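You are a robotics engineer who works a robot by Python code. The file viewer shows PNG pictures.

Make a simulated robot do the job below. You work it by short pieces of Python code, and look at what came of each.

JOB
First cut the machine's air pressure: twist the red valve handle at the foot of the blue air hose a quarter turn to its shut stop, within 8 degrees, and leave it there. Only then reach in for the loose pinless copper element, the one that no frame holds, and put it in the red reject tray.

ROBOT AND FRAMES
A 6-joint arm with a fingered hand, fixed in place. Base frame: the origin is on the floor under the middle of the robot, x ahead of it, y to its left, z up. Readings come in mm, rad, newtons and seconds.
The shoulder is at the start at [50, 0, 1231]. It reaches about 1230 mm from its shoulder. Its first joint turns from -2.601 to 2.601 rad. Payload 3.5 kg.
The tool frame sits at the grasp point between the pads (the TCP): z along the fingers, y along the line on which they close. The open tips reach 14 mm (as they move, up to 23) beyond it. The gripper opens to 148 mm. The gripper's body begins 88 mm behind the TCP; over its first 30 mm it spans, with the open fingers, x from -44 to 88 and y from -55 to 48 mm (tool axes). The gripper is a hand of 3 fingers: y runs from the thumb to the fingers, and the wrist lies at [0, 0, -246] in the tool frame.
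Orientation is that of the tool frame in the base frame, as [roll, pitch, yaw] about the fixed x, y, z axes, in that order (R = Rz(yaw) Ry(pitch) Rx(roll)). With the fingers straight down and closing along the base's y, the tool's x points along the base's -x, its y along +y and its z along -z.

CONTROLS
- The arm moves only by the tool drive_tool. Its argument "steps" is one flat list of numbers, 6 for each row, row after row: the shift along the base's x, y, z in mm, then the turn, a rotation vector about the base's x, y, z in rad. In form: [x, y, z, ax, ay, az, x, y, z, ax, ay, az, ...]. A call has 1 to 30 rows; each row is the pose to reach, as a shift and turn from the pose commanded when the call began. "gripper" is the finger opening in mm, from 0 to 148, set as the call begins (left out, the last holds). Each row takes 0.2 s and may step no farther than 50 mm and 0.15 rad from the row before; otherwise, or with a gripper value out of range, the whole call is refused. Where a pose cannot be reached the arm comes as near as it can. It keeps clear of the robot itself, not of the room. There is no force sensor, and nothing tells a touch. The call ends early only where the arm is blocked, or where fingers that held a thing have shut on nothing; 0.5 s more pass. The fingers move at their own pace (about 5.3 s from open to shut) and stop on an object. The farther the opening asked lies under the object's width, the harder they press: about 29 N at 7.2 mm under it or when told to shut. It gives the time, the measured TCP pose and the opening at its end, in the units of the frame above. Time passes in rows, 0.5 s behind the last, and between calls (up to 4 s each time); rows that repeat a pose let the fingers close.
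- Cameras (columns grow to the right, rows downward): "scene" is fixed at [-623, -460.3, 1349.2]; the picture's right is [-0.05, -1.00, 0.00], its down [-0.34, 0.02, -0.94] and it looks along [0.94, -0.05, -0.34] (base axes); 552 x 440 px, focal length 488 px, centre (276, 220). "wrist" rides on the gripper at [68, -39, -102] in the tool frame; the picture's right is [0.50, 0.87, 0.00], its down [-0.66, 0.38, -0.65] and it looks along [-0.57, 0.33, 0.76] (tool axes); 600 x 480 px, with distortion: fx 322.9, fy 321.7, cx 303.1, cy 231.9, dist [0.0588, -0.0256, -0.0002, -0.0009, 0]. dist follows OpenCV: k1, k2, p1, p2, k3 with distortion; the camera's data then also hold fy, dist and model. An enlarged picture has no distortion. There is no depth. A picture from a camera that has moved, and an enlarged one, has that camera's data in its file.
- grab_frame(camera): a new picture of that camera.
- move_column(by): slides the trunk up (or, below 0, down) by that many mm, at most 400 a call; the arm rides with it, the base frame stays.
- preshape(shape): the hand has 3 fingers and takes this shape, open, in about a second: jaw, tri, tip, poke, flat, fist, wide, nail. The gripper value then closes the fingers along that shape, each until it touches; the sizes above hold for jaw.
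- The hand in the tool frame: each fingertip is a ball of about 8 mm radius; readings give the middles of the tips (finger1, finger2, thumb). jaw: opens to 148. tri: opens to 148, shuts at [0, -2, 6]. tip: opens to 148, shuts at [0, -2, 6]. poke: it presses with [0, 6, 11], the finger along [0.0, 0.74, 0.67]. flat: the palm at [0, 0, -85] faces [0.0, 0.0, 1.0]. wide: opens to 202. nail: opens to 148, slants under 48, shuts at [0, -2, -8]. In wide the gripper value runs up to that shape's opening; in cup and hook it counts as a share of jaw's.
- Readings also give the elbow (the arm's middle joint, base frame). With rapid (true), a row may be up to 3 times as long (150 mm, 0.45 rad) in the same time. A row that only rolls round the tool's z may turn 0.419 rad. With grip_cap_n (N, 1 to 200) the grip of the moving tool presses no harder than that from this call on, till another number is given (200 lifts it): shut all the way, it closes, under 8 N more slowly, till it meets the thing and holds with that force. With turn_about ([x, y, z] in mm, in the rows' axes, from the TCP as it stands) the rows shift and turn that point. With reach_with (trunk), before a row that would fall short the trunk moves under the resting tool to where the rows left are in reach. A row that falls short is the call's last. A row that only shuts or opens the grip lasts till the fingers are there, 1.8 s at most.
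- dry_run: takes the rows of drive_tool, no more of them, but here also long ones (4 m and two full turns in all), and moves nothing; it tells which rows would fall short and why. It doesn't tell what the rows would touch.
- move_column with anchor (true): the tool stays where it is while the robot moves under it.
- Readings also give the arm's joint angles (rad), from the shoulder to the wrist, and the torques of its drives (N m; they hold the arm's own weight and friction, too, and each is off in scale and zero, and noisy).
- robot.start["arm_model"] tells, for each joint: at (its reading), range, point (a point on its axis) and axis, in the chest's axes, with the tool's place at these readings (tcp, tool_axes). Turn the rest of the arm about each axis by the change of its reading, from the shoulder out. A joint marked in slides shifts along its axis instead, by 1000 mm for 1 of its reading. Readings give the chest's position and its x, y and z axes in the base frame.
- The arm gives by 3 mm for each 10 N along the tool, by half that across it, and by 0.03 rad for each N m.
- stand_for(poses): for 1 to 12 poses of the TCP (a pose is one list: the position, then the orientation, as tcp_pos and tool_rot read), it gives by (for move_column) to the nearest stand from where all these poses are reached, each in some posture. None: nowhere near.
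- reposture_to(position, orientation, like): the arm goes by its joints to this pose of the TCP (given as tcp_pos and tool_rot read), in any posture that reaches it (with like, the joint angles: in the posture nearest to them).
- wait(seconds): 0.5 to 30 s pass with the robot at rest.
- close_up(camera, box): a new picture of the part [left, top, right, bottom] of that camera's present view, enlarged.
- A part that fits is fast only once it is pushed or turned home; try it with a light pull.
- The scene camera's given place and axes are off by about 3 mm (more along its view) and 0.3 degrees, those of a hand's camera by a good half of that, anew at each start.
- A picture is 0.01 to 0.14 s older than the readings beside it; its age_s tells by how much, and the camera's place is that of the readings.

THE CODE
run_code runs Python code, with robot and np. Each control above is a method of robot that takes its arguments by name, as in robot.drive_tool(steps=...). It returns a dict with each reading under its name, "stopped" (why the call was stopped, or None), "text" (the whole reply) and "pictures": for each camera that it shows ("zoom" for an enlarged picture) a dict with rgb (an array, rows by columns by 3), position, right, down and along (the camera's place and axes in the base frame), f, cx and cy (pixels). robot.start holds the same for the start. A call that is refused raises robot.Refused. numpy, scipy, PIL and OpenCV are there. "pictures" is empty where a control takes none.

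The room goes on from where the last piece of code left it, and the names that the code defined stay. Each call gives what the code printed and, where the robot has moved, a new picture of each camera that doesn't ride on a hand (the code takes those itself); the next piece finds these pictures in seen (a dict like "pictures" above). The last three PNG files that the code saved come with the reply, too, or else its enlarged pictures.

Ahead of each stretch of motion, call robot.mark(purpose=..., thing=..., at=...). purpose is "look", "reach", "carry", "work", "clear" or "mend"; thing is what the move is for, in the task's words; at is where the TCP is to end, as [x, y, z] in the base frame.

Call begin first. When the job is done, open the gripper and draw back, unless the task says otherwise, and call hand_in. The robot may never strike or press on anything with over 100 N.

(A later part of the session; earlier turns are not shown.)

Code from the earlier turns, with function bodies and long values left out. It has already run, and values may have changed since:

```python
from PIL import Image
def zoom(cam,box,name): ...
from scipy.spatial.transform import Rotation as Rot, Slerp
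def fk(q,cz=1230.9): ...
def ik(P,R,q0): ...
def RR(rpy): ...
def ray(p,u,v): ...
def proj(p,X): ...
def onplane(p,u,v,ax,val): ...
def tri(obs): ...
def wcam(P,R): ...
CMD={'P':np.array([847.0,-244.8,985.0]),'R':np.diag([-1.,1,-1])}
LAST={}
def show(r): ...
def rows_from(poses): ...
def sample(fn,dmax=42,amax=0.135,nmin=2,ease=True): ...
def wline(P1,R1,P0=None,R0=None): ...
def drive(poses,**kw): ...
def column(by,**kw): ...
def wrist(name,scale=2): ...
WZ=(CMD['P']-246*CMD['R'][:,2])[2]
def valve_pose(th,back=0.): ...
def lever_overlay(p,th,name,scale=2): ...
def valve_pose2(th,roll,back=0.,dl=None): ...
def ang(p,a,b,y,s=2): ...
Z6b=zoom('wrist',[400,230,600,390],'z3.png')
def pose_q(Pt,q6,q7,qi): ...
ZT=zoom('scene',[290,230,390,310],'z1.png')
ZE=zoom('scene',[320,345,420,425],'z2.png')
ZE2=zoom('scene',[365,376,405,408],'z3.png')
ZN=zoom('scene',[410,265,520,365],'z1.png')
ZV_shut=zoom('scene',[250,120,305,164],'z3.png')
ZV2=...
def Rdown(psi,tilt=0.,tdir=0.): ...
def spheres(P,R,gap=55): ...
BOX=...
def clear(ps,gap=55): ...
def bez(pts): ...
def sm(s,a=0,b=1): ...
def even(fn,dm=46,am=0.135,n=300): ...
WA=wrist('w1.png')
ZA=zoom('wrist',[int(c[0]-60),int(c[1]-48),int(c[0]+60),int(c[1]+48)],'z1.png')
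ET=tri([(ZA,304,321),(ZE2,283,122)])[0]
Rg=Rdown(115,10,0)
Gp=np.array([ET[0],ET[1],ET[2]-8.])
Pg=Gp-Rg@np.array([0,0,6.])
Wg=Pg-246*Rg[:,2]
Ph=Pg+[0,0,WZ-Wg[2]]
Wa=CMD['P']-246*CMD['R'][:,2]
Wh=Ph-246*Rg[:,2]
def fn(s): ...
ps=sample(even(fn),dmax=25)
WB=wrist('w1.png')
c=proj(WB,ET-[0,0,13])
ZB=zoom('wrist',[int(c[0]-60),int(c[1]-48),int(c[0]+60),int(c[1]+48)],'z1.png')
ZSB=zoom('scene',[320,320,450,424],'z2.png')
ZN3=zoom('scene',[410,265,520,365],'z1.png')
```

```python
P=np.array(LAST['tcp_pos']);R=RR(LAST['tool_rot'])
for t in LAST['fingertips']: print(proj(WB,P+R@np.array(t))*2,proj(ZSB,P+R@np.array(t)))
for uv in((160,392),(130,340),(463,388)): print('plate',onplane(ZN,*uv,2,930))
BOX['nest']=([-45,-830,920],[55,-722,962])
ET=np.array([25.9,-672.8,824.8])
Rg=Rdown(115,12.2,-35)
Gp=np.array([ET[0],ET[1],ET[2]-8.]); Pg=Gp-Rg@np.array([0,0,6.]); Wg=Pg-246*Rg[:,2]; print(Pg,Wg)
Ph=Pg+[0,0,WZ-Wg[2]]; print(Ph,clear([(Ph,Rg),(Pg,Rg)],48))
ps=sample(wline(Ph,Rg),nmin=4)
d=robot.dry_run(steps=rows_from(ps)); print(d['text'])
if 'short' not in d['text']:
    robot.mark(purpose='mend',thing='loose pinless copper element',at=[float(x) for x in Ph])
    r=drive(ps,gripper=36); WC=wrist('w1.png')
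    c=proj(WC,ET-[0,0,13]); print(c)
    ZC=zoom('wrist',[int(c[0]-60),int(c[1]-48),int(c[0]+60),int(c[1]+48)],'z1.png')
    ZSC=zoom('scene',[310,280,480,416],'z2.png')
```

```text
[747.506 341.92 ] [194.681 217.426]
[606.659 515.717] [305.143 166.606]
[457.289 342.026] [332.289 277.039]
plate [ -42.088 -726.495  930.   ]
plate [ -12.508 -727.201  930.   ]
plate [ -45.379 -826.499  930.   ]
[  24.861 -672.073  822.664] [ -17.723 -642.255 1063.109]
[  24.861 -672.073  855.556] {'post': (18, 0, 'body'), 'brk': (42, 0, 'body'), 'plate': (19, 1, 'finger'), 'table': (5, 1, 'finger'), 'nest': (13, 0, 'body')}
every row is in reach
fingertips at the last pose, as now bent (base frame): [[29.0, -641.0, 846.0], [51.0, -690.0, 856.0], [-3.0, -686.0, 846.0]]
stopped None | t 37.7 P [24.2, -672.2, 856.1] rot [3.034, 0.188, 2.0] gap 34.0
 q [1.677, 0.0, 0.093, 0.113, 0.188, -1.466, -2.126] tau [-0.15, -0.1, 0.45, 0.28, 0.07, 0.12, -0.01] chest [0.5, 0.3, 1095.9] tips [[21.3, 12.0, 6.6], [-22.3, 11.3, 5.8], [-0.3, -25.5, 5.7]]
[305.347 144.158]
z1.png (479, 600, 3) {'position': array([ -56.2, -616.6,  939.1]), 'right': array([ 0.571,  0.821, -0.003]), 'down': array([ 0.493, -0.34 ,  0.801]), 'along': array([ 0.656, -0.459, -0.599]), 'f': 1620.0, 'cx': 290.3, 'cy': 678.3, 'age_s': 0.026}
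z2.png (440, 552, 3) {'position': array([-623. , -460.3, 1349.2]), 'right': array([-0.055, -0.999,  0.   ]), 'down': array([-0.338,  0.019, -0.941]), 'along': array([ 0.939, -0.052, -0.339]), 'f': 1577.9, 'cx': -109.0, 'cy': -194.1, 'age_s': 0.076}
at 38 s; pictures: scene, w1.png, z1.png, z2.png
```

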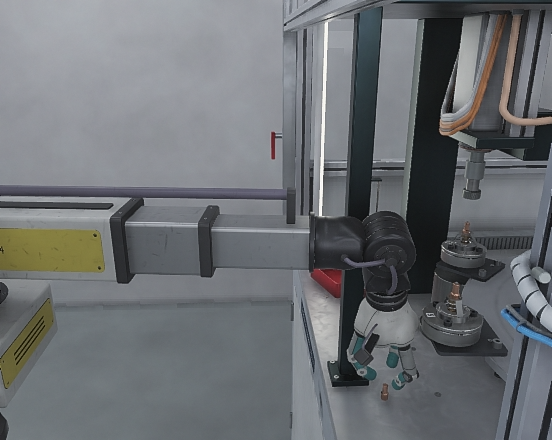

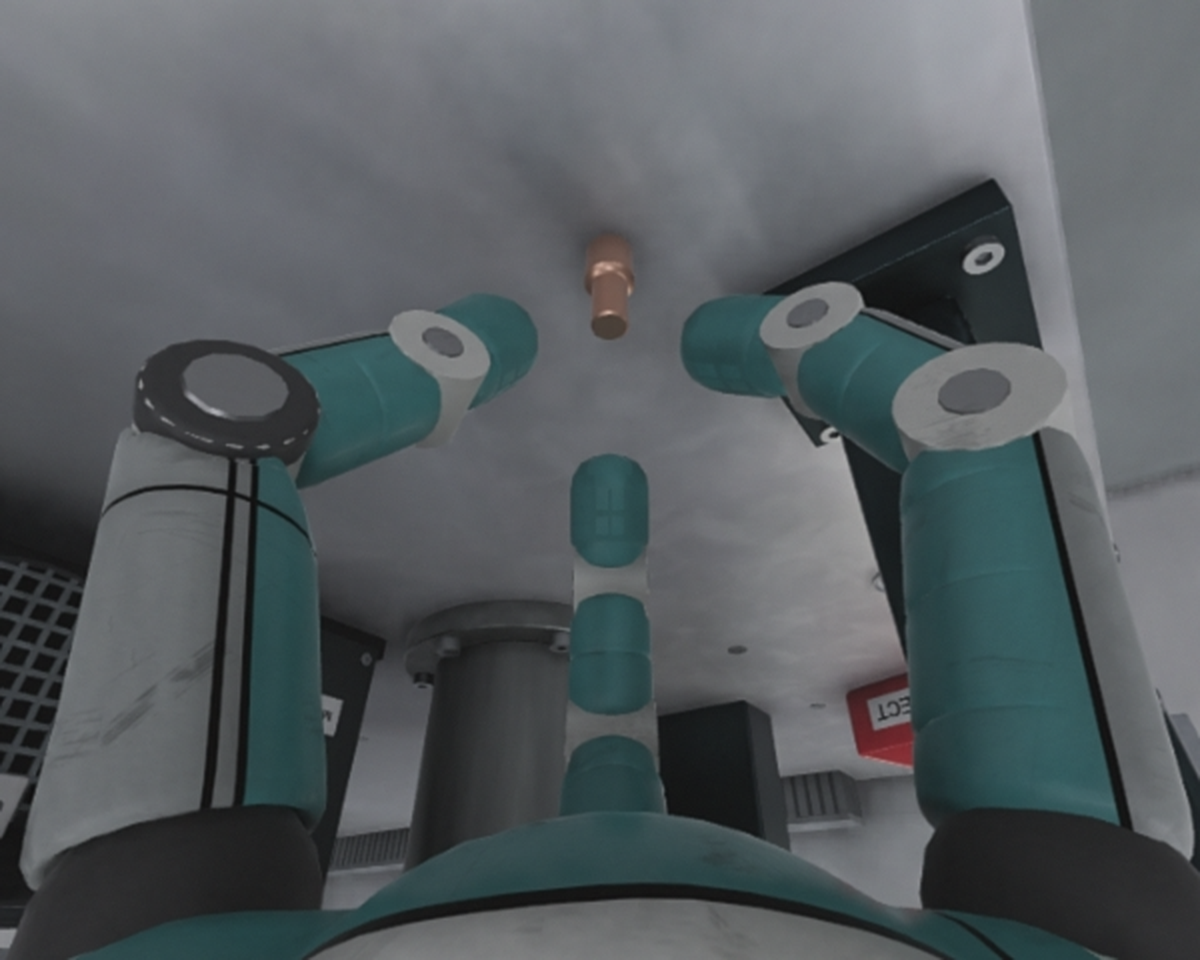

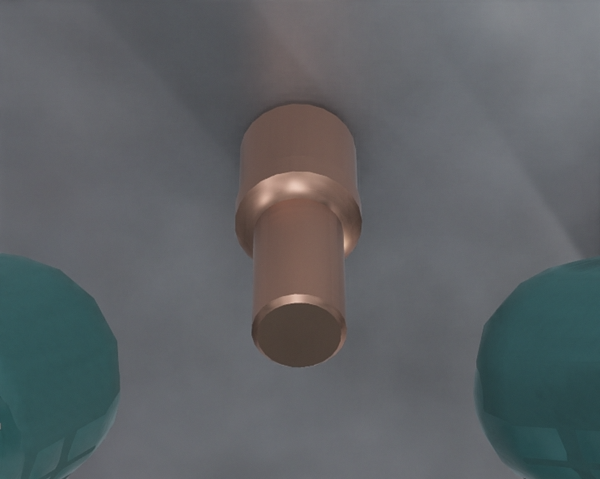

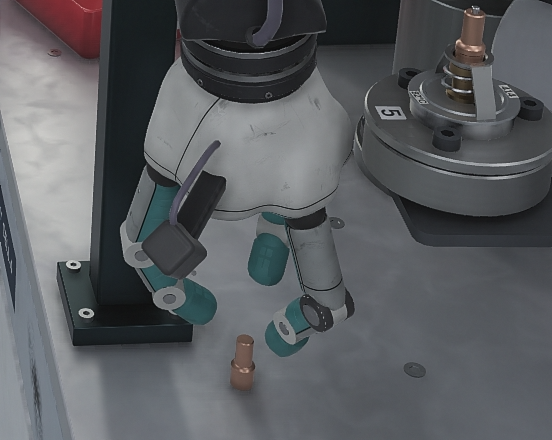

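```python
print('top',tri([(ZA,304,321),(ZB,328,304),(ZC,299,335)]),'base',tri([(ZA,340,162),(ZB,308,131),(ZC,298,150)]))
robot.mark(purpose='reach',thing='loose pinless copper element',at=[float(x) for x in Pg])
r=column(-33); WD=wrist('w1.png')
c=proj(WD,ET-[0,0,8]); print(c)
ZD=zoom('wrist',[int(c[0]-100),int(c[1]-70),int(c[0]+100),int(c[1]+90)],'z1.png')
ZSD=zoom('scene',[345,355,425,419],'z2.png')
P=np.array(LAST['tcp_pos']);R=RR(LAST['tool_rot'])
for t in LAST['fingertips']: print(P+R@np.array(t),proj(ZD,P+R@np.array(t)),proj(ZSD,P+R@np.array(t)))
print(proj(ZD,ET),proj(ZSD,ET))
```

```text
top (array([  26.014, -672.969,  824.853]), [0.1, 0.3, 0.4]) base (array([  25.747, -672.875,  797.361]), [0.1, 0.3, 0.3])
stopped None | t 38.7 P [25.1, -671.5, 821.3] rot [3.034, 0.186, 2.0] gap 34.0
 q [1.677, 0.0, 0.093, 0.113, 0.187, -1.468, -2.126] tau [0.21, -0.11, 0.31, 0.12, 0.11, 0.1, 0.0] chest [-0.2, 0.0, 1063.9] tips [[21.9, 13.9, 6.0], [-22.7, 13.6, 5.7], [-0.3, -25.5, 5.7]]
[302.806 206.586]
z1.png (479, 600, 3) {'position': array([ -56.1, -615.4,  905.1]), 'right': array([ 0.572,  0.821, -0.001]), 'down': array([ 0.493, -0.343,  0.799]), 'along': array([ 0.655, -0.458, -0.601]), 'f': 965.9, 'cx': 302.9, 'cy': 286.4, 'age_s': 0.019}
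z2.png (440, 552, 3) {'position': array([-623. , -460.3, 1349.2]), 'right': array([-0.055, -0.999,  0.   ]), 'down': array([-0.338,  0.019, -0.941]), 'along': array([ 0.939, -0.052, -0.339]), 'f': 3353.0, 'cx': -473.4, 'cy': -928.1, 'age_s': 0.102}
[  29.64  -646.663  812.855] [482.915 127.367] [153.119 240.067]
[  47.559 -686.611  821.364] [308.826 341.486] [299.888 156.739]
[   3.373 -683.477  813.095] [135.334 125.546] [335.306 308.45 ]
[301.929 255.748] [268.478 205.227]
at 39 s; pictures: scene, w1.png, z1.png, z2.png
```

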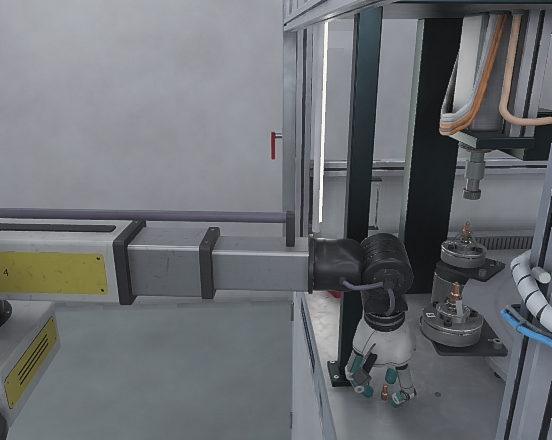

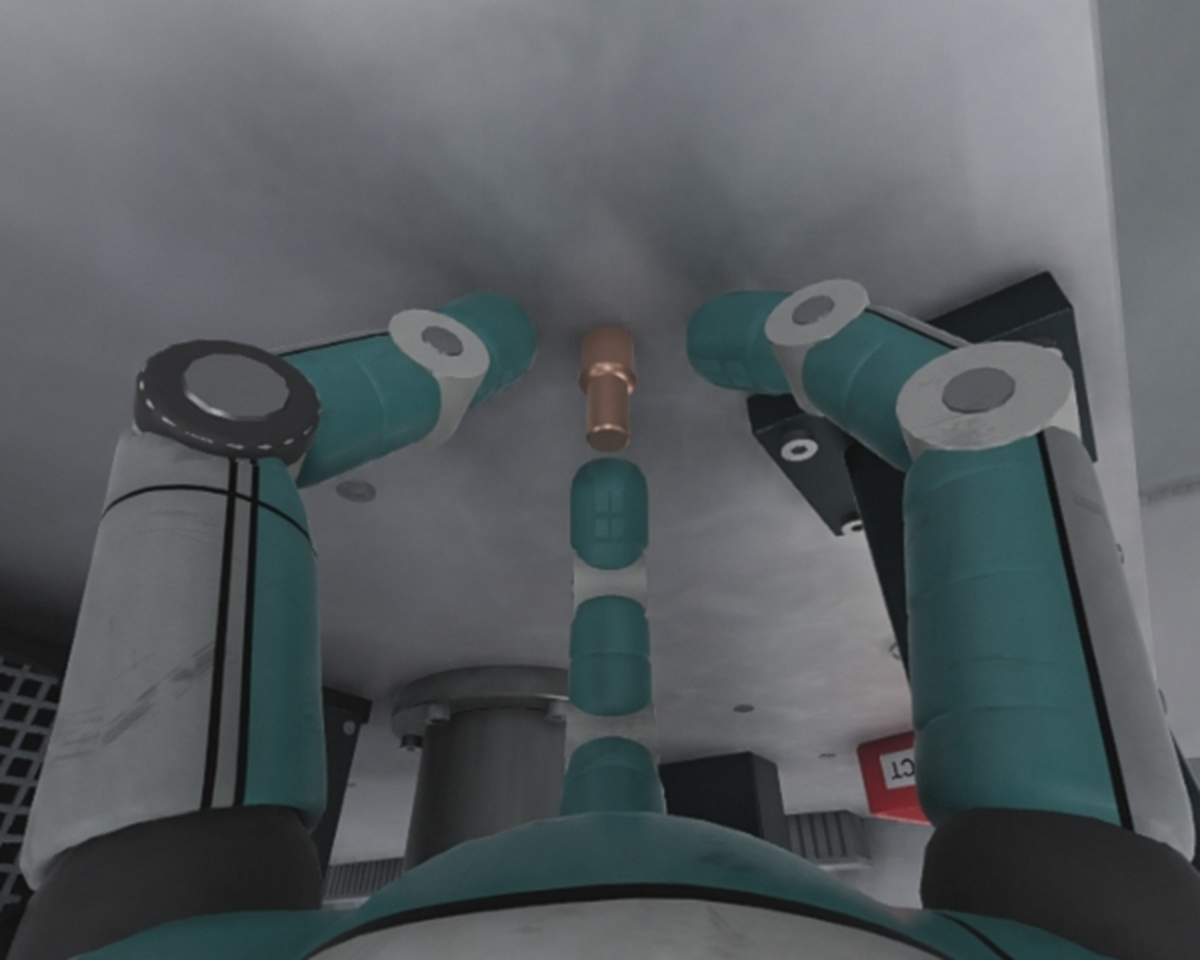

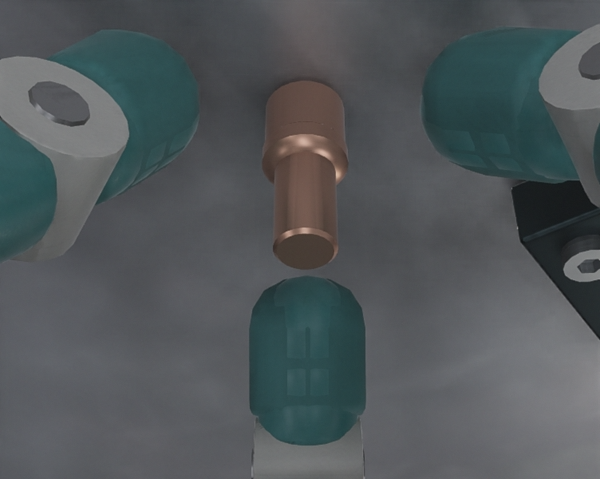

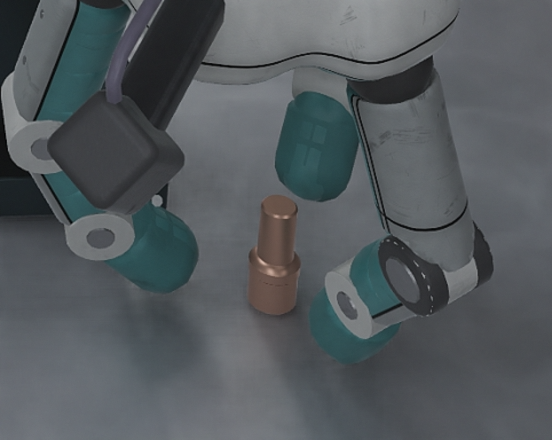

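```python
r=drive([(CMD['P'].copy(),CMD['R'].copy())],gripper=0,grip_cap_n=7); WE=wrist('w1.png')
ZE_=zoom('wrist',[202,136,402,296],'z1.png')
ZSE=zoom('scene',[345,355,425,419],'z2.png')
```

```text
stopped None | t 40.4 P [24.9, -671.2, 821.5] rot [3.034, 0.186, 2.0] gap 4.8
 q [1.677, 0.0, 0.093, 0.113, 0.187, -1.468, -2.126] tau [0.01, -0.09, 0.1, 0.1, 0.1, 0.04, -0.01] chest [-0.3, 0.2, 1064.0] tips [[8.8, 5.0, 6.1], [-10.1, 5.3, 5.9], [-0.1, -8.2, 4.1]]
z1.png (479, 600, 3) {'position': array([ -56.2, -615.2,  905.4]), 'right': array([ 0.572,  0.82 , -0.001]), 'down': array([ 0.493, -0.343,  0.799]), 'along': array([ 0.655, -0.458, -0.601]), 'f': 965.9, 'cx': 302.9, 'cy': 286.4, 'age_s': 0.028}
z2.png (440, 552, 3) {'position': array([-623. , -460.3, 1349.2]), 'right': array([-0.055, -0.999,  0.   ]), 'down': array([-0.338,  0.019, -0.941]), 'along': array([ 0.939, -0.052, -0.339]), 'f': 3353.0, 'cx': -473.4, 'cy': -928.1, 'age_s': 0.044}
at 40 s; pictures: scene, w1.png, z1.png, z2.png
```

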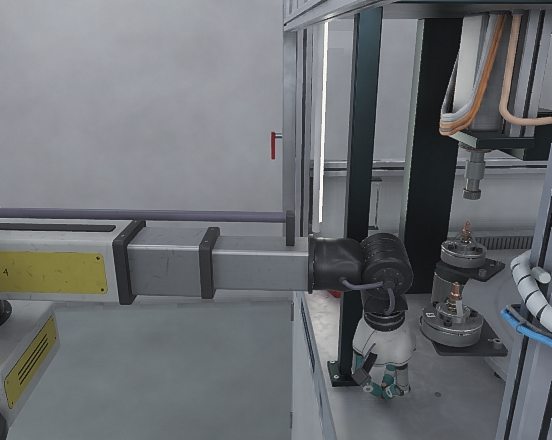

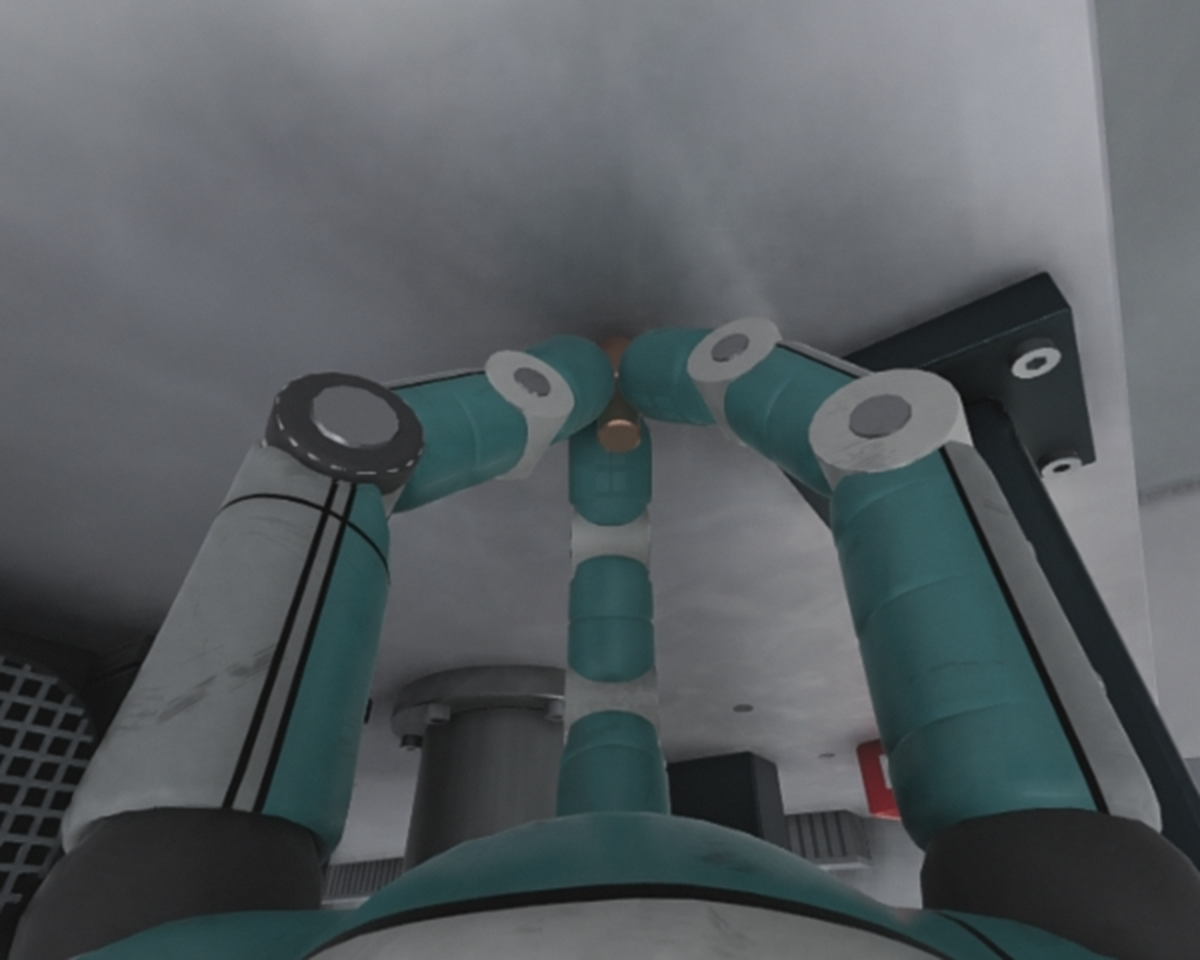

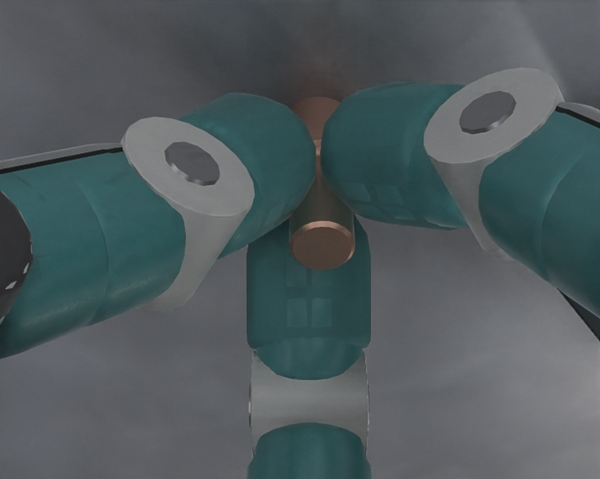

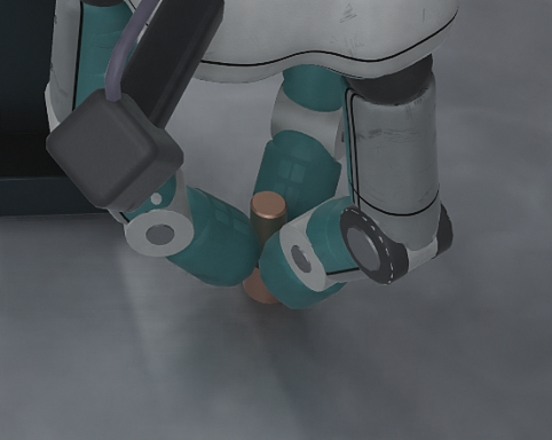

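```python
robot.mark(purpose='carry',thing='loose pinless copper element',at=[440.,-670.,826.])
r=column(68); WF=wrist('w1.png')
ZSF=zoom('scene',[320,300,460,412],'z2.png')
WZ=(CMD['P']-246*CMD['R'][:,2])[2]; print(WZ)
```

```text
stopped None | t 41.6 P [23.5, -670.9, 892.0] rot [3.034, 0.186, 2.0] gap 4.3
 q [1.677, 0.0, 0.093, 0.113, 0.187, -1.468, -2.126] tau [-0.1, -0.1, 0.33, 0.25, 0.07, 0.01, 0.04] chest [-0.6, -0.2, 1132.2] tips [[8.8, 5.0, 6.1], [-10.1, 5.3, 5.9], [0.5, -7.7, 5.8]]
z2.png (440, 552, 3) {'position': array([-623. , -460.3, 1349.2]), 'right': array([-0.055, -0.999,  0.   ]), 'down': array([-0.338,  0.019, -0.941]), 'along': array([ 0.939, -0.052, -0.339]), 'f': 1916.0, 'cx': -171.9, 'cy': -314.3, 'age_s': 0.075}
1131.0
at 42 s; pictures: scene, w1.png, z2.png
```

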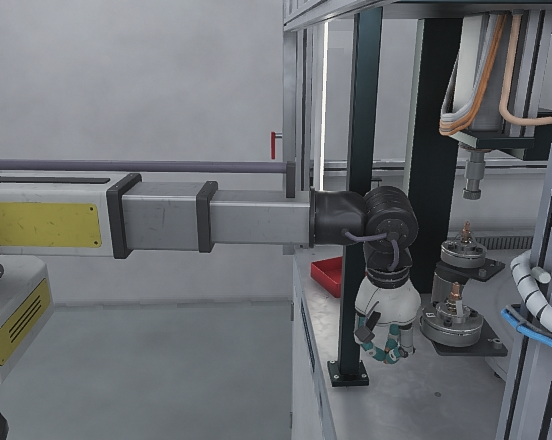

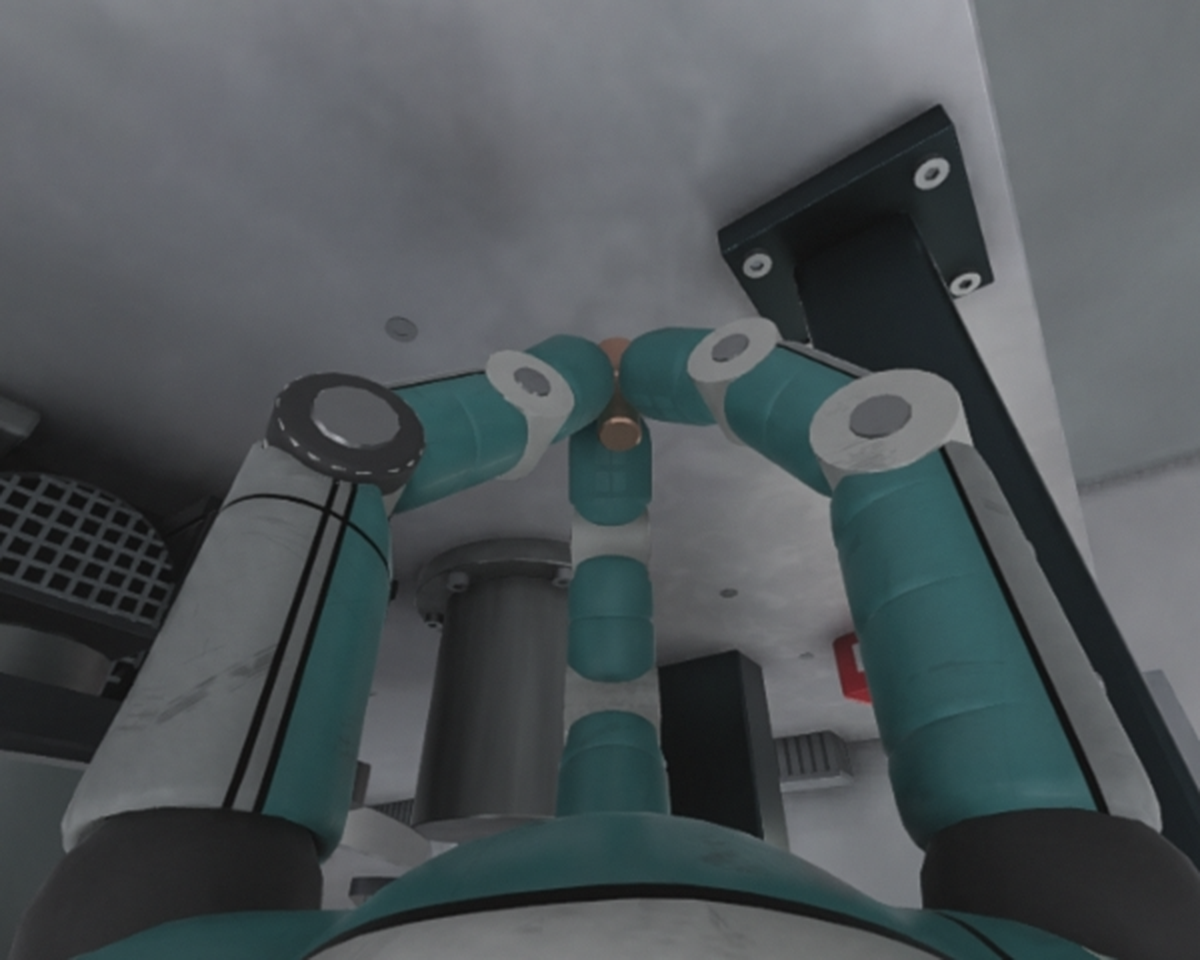

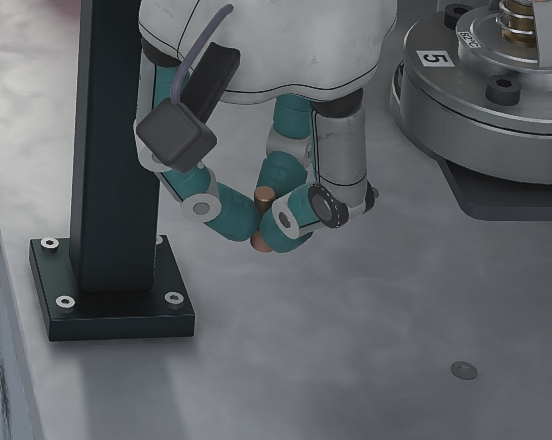

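```python
BOX['post']=([74,-641,799],[102,-604,1400])
Wa=CMD['P']-246*CMD['R'][:,2]; Ra=CMD['R'].copy(); Rb=Rdown(113); Wb=np.array([443,-669,WZ])
cur=bez([Wa,[-50,-440,WZ],[20,-430,WZ],[330,-470,WZ],Wb])
sl=Slerp([0,1],Rot.from_matrix([Ra,Rb]))
def fn(s):
    t=min(1,s/0.2); R=sl(1-(1-t)**2).as_matrix(); return cur(s)+246*R[:,2],R
ps=sample(even(fn),dmax=38); print(len(ps),clear(ps,6))
for P,R in ps: W=P-246*R[:,2]; print(P.round(),W.round(),round(np.hypot(W[0]-50,W[1])),clear([(P,R)],6).get('post'))
d=robot.dry_run(steps=rows_from(ps)); print(d['text'])
ok='short' not in d['text'] and min(v[0] for v in clear(ps,6).values())>=12
if ok:
    r=drive(ps); WG=wrist('w1.png'); ZSG=zoom('scene',[285,205,405,301],'z2.png')
```

```text
21 {'post': (22, 0, 'body'), 'brk': (43, 0, 'body'), 'plate': (67, 0, 'finger'), 'table': (71, 2, 'finger'), 'nest': (28, 0, 'finger'), 'presscol': (84, 20, 'body')}
[  20. -664.  890.] [ -19. -637. 1131.] 640 (22, 0, 'body')
[   8. -639.  888.] [ -21. -619. 1131.] 623 (29, 0, 'body')
[  -7. -605.  886.] [ -23. -593. 1131.] 598 (38, 0, 'body')
[ -17. -569.  885.] [ -24. -564. 1131.] 569 (49, 0, 'finger')
[ -18. -532.  885.] [ -19. -532. 1131.] 536 (64, 0, 'finger')
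[  -1. -500.  885.] [  -1. -500. 1131.] 502 (79, 0, 'body')
[  29. -479.  885.] [  29. -479. 1131.] 480 (83, 0, 'body')
[  65. -471.  885.] [  65. -471. 1131.] 471 (83, 0, 'body')
[ 102. -471.  885.] [ 102. -471. 1131.] 473 (83, 0, 'body')
[ 139. -475.  885.] [ 139. -475. 1131.] 483 (84, 0, 'body')
[ 175. -483.  885.] [ 175. -483. 1131.] 499 None
[ 211. -494.  885.] [ 211. -494. 1131.] 519 None
[ 246. -507.  885.] [ 246. -507. 1131.] 544 None
[ 279. -523.  885.] [ 279. -523. 1131.] 571 None
[ 312. -541.  885.] [ 312. -541. 1131.] 601 None
[ 343. -561.  885.] [ 343. -561. 1131.] 633 None
[ 372. -584.  885.] [ 372. -584. 1131.] 667 None
[ 399. -610.  885.] [ 399. -610. 1131.] 702 None
[ 423. -638.  885.] [ 423. -638. 1131.] 739 None
[ 438. -661.  885.] [ 438. -661. 1131.] 767 None
[ 443. -669.  885.] [ 443. -669. 1131.] 776 None
every row is in reach
fingertips at the last pose, as now bent (base frame): [[443.0, -658.0, 879.0], [451.0, -676.0, 879.0], [435.0, -672.0, 879.0]]
stopped None | t 46.5 P [441.1, -668.5, 885.2] rot [-3.141, -0.004, 1.971] gap 4.3
 q [1.042, 0.0, 0.159, 0.176, 0.0, -1.574, -1.442] tau [0.2, -0.1, 0.04, 0.09, -0.01, 0.05, -0.01] chest [0.9, -0.4, 1131.3] tips [[8.6, 6.6, 6.2], [-8.7, 5.8, 6.0], [0.5, -7.7, 5.8]]
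z2.png (440, 552, 3) {'position': array([-623. , -460.3, 1349.2]), 'right': array([-0.055, -0.999,  0.   ]), 'down': array([-0.338,  0.019, -0.941]), 'along': array([ 0.939, -0.052, -0.339]), 'f': 2235.3, 'cx': -40.2, 'cy': 68.8, 'age_s': 0.105}
at 46 s; pictures: scene, w1.png, z2.png
```

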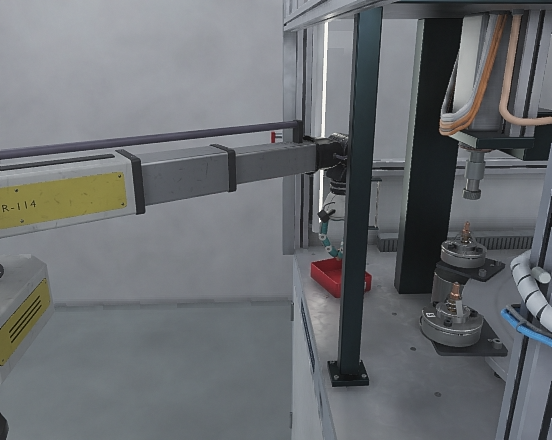

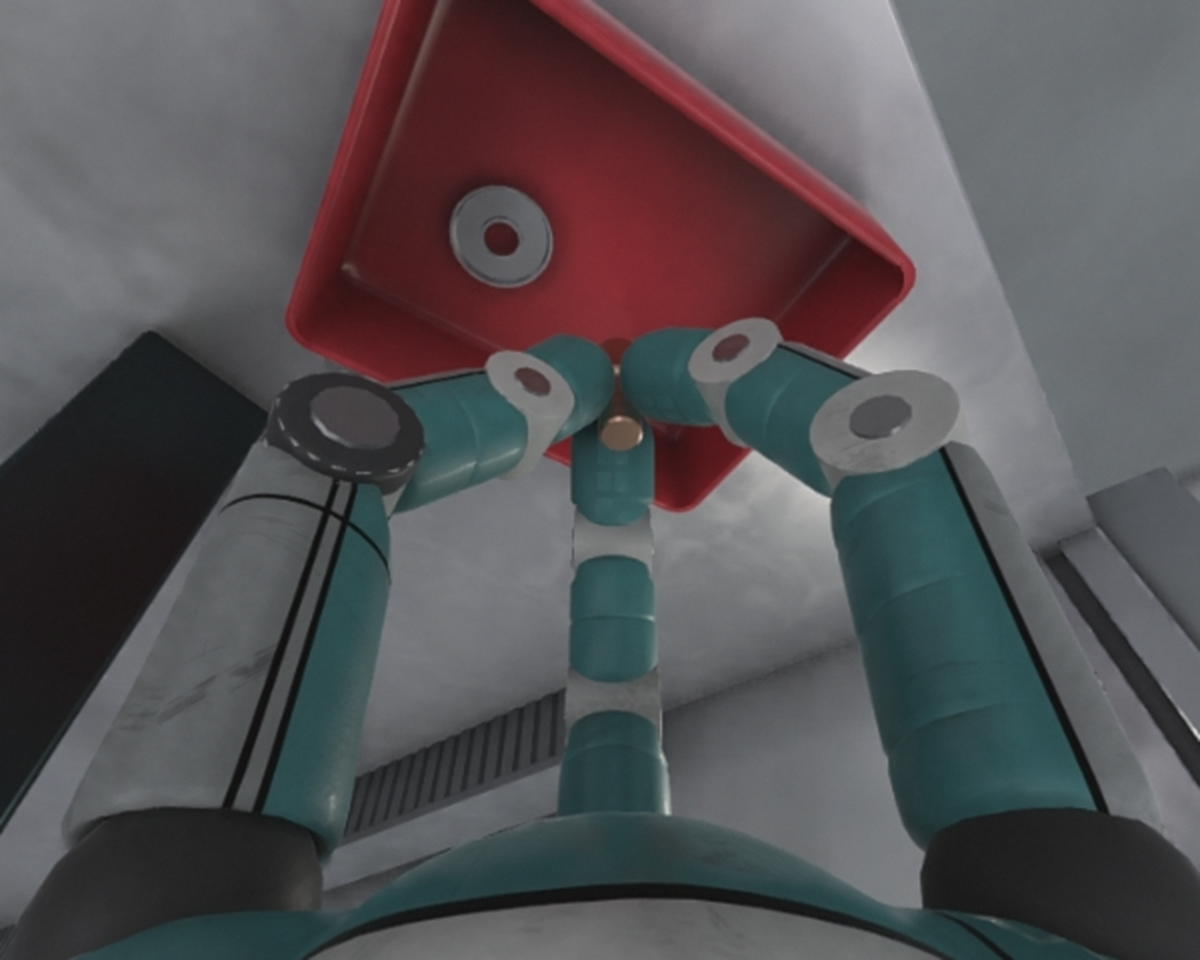

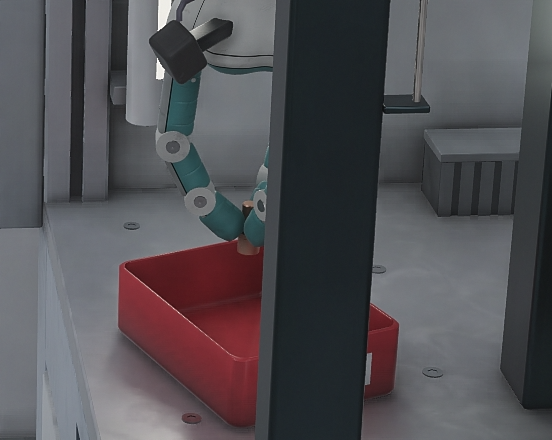

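```python
print('washer',tri([(WG,501/2,236/2),(Z6b,380,167)]))
print('rim far front',tri([(WG,912/2,272/2),(ZT,117,180)]),'rim near back',tri([(WG,288/2,325/2),(ZT,450,251)]))
for z in (834,838):
    print(z,[onplane(WG,u/2,v/2,2,z).round(1) for u,v in((912,272),(288,325),(682,512))])
for z in (797,800,803):
    print(z,[onplane(WG,u/2,v/2,2,z).round(1) for u,v in((345,270),(682,437),(850,238))])
P=np.array(LAST['tcp_pos']);print(proj(WG,[P[0],P[1],801])*2)
print('col corner',onplane(WG,150/2,330/2,2,797.5))
```

```text
washer (array([ 419.728, -690.241,  807.391]), [1.8, 1.8])
rim far front (array([ 478.579, -606.461,  837.633]), [2.1, 2.1]) rim near back (array([ 397.652, -740.093,  836.239]), [1.9, 1.9])
834 [array([ 481.9, -604.1,  834. ]), array([ 397.6, -739.4,  834. ]), array([ 518.5, -694.8,  834. ])]
838 [array([ 479.2, -604.5,  838. ]), array([ 397.2, -736.3,  838. ]), array([ 514.9, -692.9,  838. ])]
797 [array([ 400.6, -737.6,  797. ]), array([ 518. , -690.6,  797. ]), array([ 484.6, -610.3,  797. ])]
800 [array([ 400.3, -735.8,  800. ]), array([ 515.9, -689.5,  800. ]), array([ 483. , -610.5,  800. ])]
803 [array([ 400., -734.,  803.]), array([ 513.7, -688.5,  803. ]), array([ 481.3, -610.6,  803. ])]
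[604.82  246.504]
col corner [ 376.655 -803.764  797.5  ]
at 46 s; pictures: none, as the robot has not moved
```

```python
robot.mark(purpose='carry',thing='loose pinless copper element',at=[442.,-669.,825.])
r=column(-60); WH=wrist('w1.png'); ZSH=zoom('scene',[285,205,405,301],'z2.png')
```

```text
stopped None | t 47.8 P [440.3, -669.6, 826.2] rot [-3.141, -0.002, 1.971] gap 5.1
 q [1.042, 0.0, 0.159, 0.176, 0.0, -1.574, -1.442] tau [0.1, -0.11, -0.47, 0.02, -0.01, -0.13, 0.01] chest [0.2, -0.6, 1071.2] tips [[8.6, 5.4, 6.1], [-8.8, 5.4, 4.1], [0.9, -7.7, 5.3]]
z2.png (440, 552, 3) {'position': array([-623. , -460.3, 1349.2]), 'right': array([-0.055, -0.999,  0.   ]), 'down': array([-0.338,  0.019, -0.941]), 'along': array([ 0.939, -0.052, -0.339]), 'f': 2235.3, 'cx': -40.2, 'cy': 68.8, 'age_s': 0.065}
at 48 s; pictures: scene, w1.png, z2.png
```

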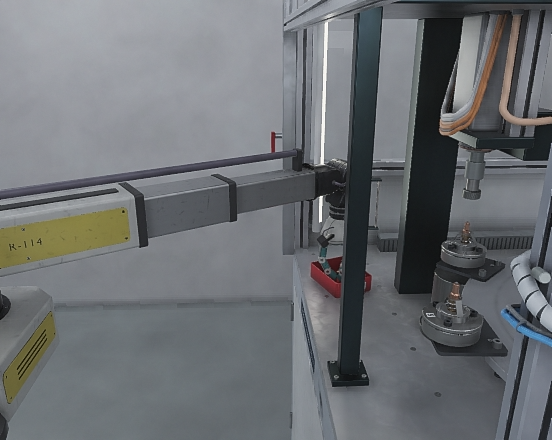

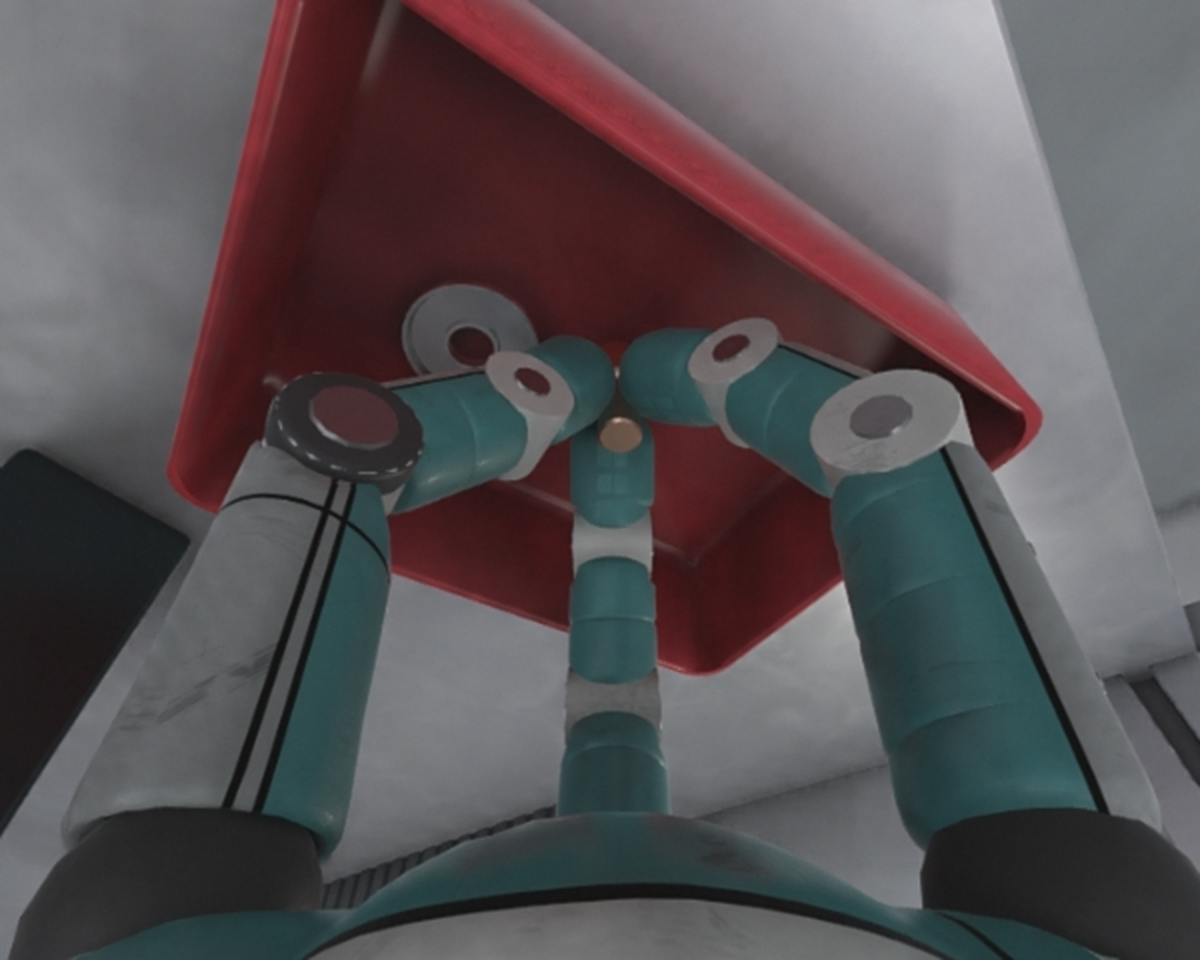

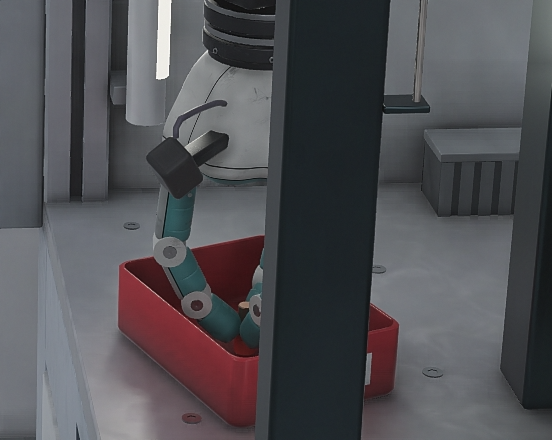

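```python
robot.mark(purpose='clear',thing='loose pinless copper element',at=[442.,-669.,890.])
r=drive([(CMD['P'].copy(),CMD['R'].copy())],gripper=28); WI=wrist('w2.png',1)
if r['finger_gap']>20:
    r=column(65); WJ=wrist('w1.png'); ZSJ=zoom('scene',[285,205,405,301],'z2.png')
```

```text
stopped None | t 49.1 P [442.3, -669.5, 824.9] rot [-3.141, -0.004, 1.971] gap 31.0
 q [1.042, 0.0, 0.159, 0.176, 0.0, -1.574, -1.442] tau [0.13, -0.1, 0.05, 0.0, 0.01, -0.11, 0.0] chest [0.1, -1.0, 1072.1] tips [[18.5, 12.7, 6.4], [-20.3, 11.2, 4.7], [0.0, -22.2, 6.2]]
stopped None | t 50.5 P [441.5, -670.1, 891.0] rot [-3.141, -0.004, 1.971] gap 31.0
 q [1.042, 0.0, 0.159, 0.176, 0.0, -1.574, -1.442] tau [0.32, -0.1, -0.17, -0.1, 0.0, -0.04, 0.0] chest [1.1, 0.3, 1137.2] tips [[18.3, 10.9, 6.5], [-20.3, 11.2, 4.7], [0.0, -22.2, 6.2]]
z2.png (440, 552, 3) {'position': array([-623. , -460.3, 1349.2]), 'right': array([-0.055, -0.999,  0.   ]), 'down': array([-0.338,  0.019, -0.941]), 'along': array([ 0.939, -0.052, -0.339]), 'f': 2235.3, 'cx': -40.2, 'cy': 68.8, 'age_s': 0.077}
at 50 s; pictures: scene, w2.png, w1.png, z2.png
```

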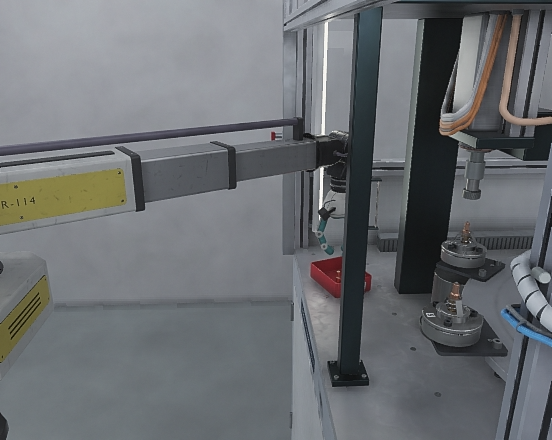

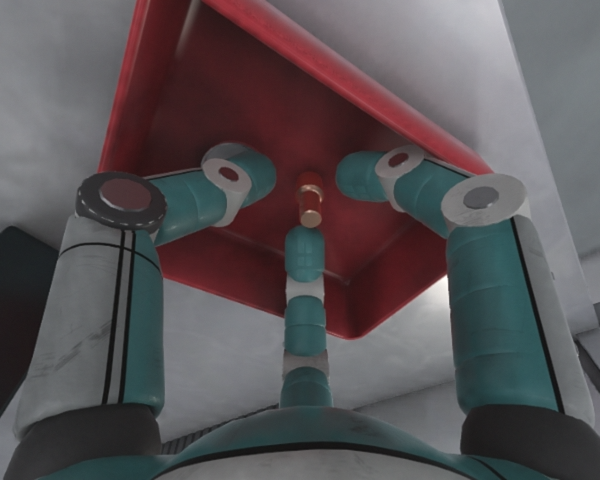

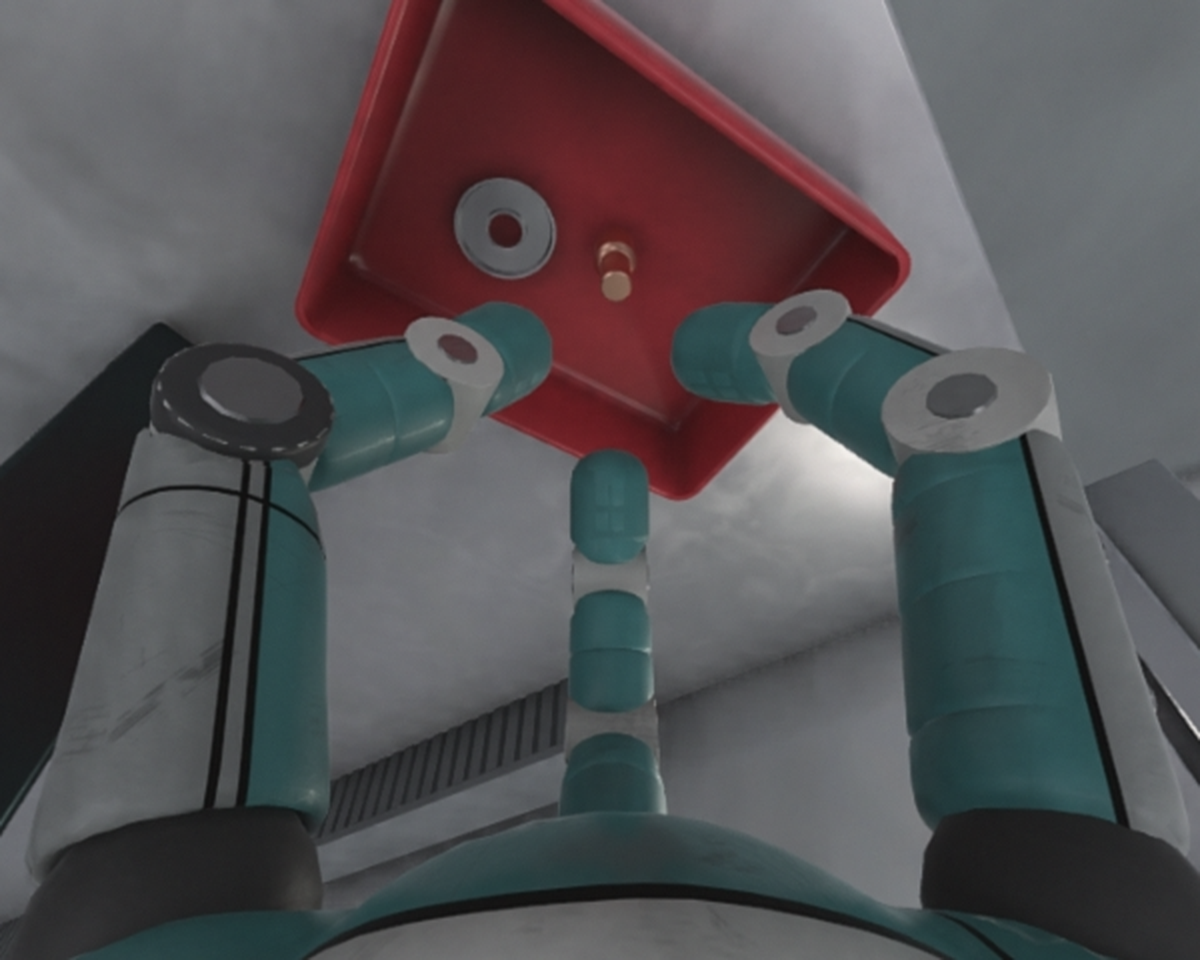

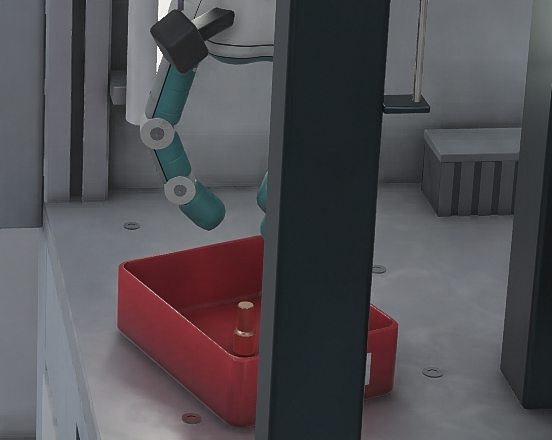

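```python
Pe=CMD['P'].copy(); Pe[:2]=[296,-419]
ps=sample(wline(Pe,CMD['R'].copy()),dmax=42); print(len(ps),clear(ps,100))
d=robot.dry_run(steps=rows_from(ps)); print(d['text'])
if 'short' not in d['text']:
    robot.mark(purpose='clear',thing='red reject tray',at=[float(x) for x in Pe])
    r=drive(ps,gripper=100)
    ZV3=zoom('scene',[250,120,305,164],'z1.png'); ZT2=zoom('scene',[290,230,390,310],'z2.png'); ZN5=zoom('scene',[370,205,552,365],'z3.png')
    def redbox(p):
        a=p['rgb'].astype(int); m=(a[...,0]-a[...,1]>35); ys,xs=np.nonzero(m); return xs.min(),xs.max(),ys.min(),ys.max()
    print(redbox(ZV_shut),redbox(ZV2),redbox(ZV3)); print(redbox(ZT),redbox(ZT2))
```

```text
9 {'table': (76, 0, 'finger')}
every row is in reach
fingertips at the last pose, as now bent (base frame): [[297.0, -397.0, 884.0], [312.0, -433.0, 885.0], [274.0, -428.0, 884.0]]
stopped None | t 51.7 P [389.7, -579.0, 891.4] rot [-3.141, -0.002, 1.971] gap 93.6
 q [1.042, 0.0, 0.108, 0.126, 0.0, -1.573, -1.44] tau [0.42, -0.11, 0.41, 0.27, -0.01, -0.16, -0.02] chest [1.0, 0.4, 1137.2] tips [[47.6, 28.0, 5.8], [-47.3, 27.4, 5.9], [0.4, -56.1, 6.3]]
z1.png (440, 552, 3) {'position': array([-623. , -460.3, 1349.2]), 'right': array([-0.055, -0.999,  0.   ]), 'down': array([-0.338,  0.019, -0.941]), 'along': array([ 0.939, -0.052, -0.339]), 'f': 4877.0, 'cx': 261.0, 'cy': 1000.0, 'age_s': 0.065}
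z2.png (440, 552, 3) {'position': array([-623. , -460.3, 1349.2]), 'right': array([-0.055, -0.999,  0.   ]), 'down': array([-0.338,  0.019, -0.941]), 'along': array([ 0.939, -0.052, -0.339]), 'f': 2682.4, 'cx': -76.0, 'cy': -55.0, 'age_s': 0.098}
z3.png (440, 552, 3) {'position': array([-623. , -460.3, 1349.2]), 'right': array([-0.055, -0.999,  0.   ]), 'down': array([-0.338,  0.019, -0.941]), 'along': array([ 0.939, -0.052, -0.339]), 'f': 1341.2, 'cx': -207.0, 'cy': 41.2, 'age_s': 0.098}
(np.int64(213), np.int64(251), np.int64(115), np.int64(393)) (np.int64(213), np.int64(251), np.int64(115), np.int64(394)) (np.int64(212), np.int64(251), np.int64(115), np.int64(196))
(np.int64(114), np.int64(450), np.int64(144), np.int64(370)) (np.int64(113), np.int64(449), np.int64(144), np.int64(369))
at 52 s; pictures: scene, z1.png, z2.png, z3.png
```

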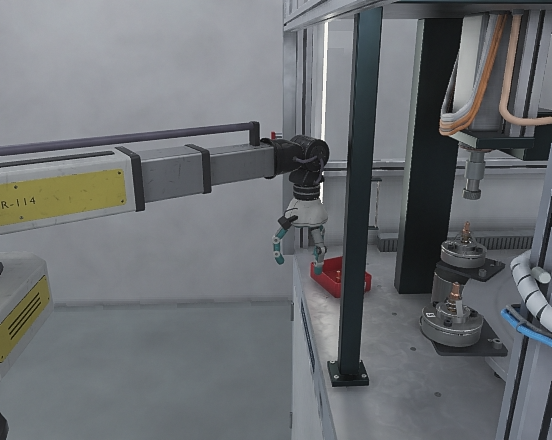

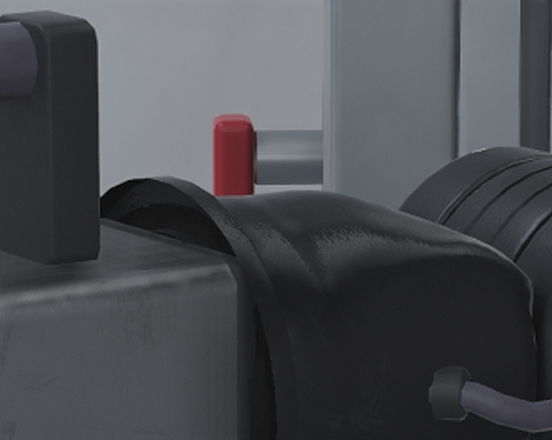

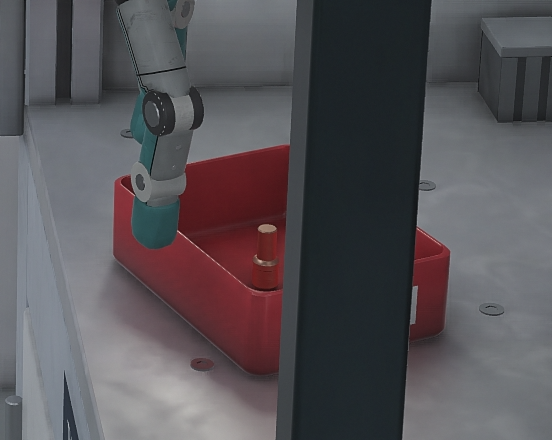

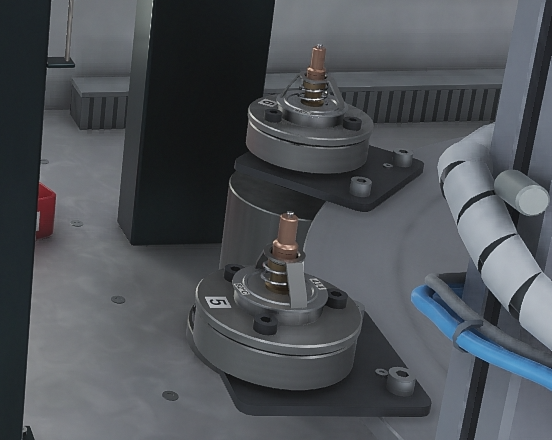

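```python
print(r['text'])
print(robot.dry_run(steps=[0,0,0,0,0,0])['text'])
print(robot.dry_run(steps=[-47,80,0,0,0,0,-94,160,0,0,0,0])['text'])
print([p[0].round() for p in ps])
```

```text
clock: 51.7
tcp_pos: [389.7, -579.0, 891.4]
tool_rot: [-3.141, -0.002, 1.971]
finger_gap: 93.6
shape: jaw
fingertips: [[47.6, 28.0, 5.8], [-47.3, 27.4, 5.9], [0.4, -56.1, 6.3]]
joint angles: [1.042, 0.0, 0.108, 0.126, 0.0, -1.573, -1.44]
joint torques: [0.42, -0.11, 0.41, 0.27, -0.01, -0.16, -0.02]
elbow: [339.8, -494.1, 1133.1]
out of reach, approached as far as the arm can: row 4 (row 4: the arm can't take that pose from this posture; short by 21.0 mm and 0.0 rad)
joints allow a turn about the tool's z of: [4.363, -1.571]
trunk travel left (down, up): [-651.0, 319.0]
chest position: [1.0, 0.4, 1137.2]
chest axes: [[1.0, 0.0, 0.0001], [0.0, 1.0, 0.0], [-0.0001, 0.0, 1.0]]
every row is in reach
fingertips at the last pose, as now bent (base frame): [[396.0, -524.0, 881.0], [433.0, -614.0, 881.0], [336.0, -603.0, 881.0]]
every row is in reach
fingertips at the last pose, as now bent (base frame): [[302.0, -364.0, 881.0], [339.0, -454.0, 881.0], [242.0, -443.0, 881.0]]
[array([ 438., -660.,  890.]), array([ 422., -633.,  890.]), array([ 401., -598.,  890.]), array([ 380., -562.,  890.]), array([ 359., -526.,  890.]), array([ 338., -490.,  890.]), array([ 317., -455.,  890.]), array([ 301., -428.,  890.]), array([ 296., -419.,  890.])]
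at 52 s; pictures: scene
```

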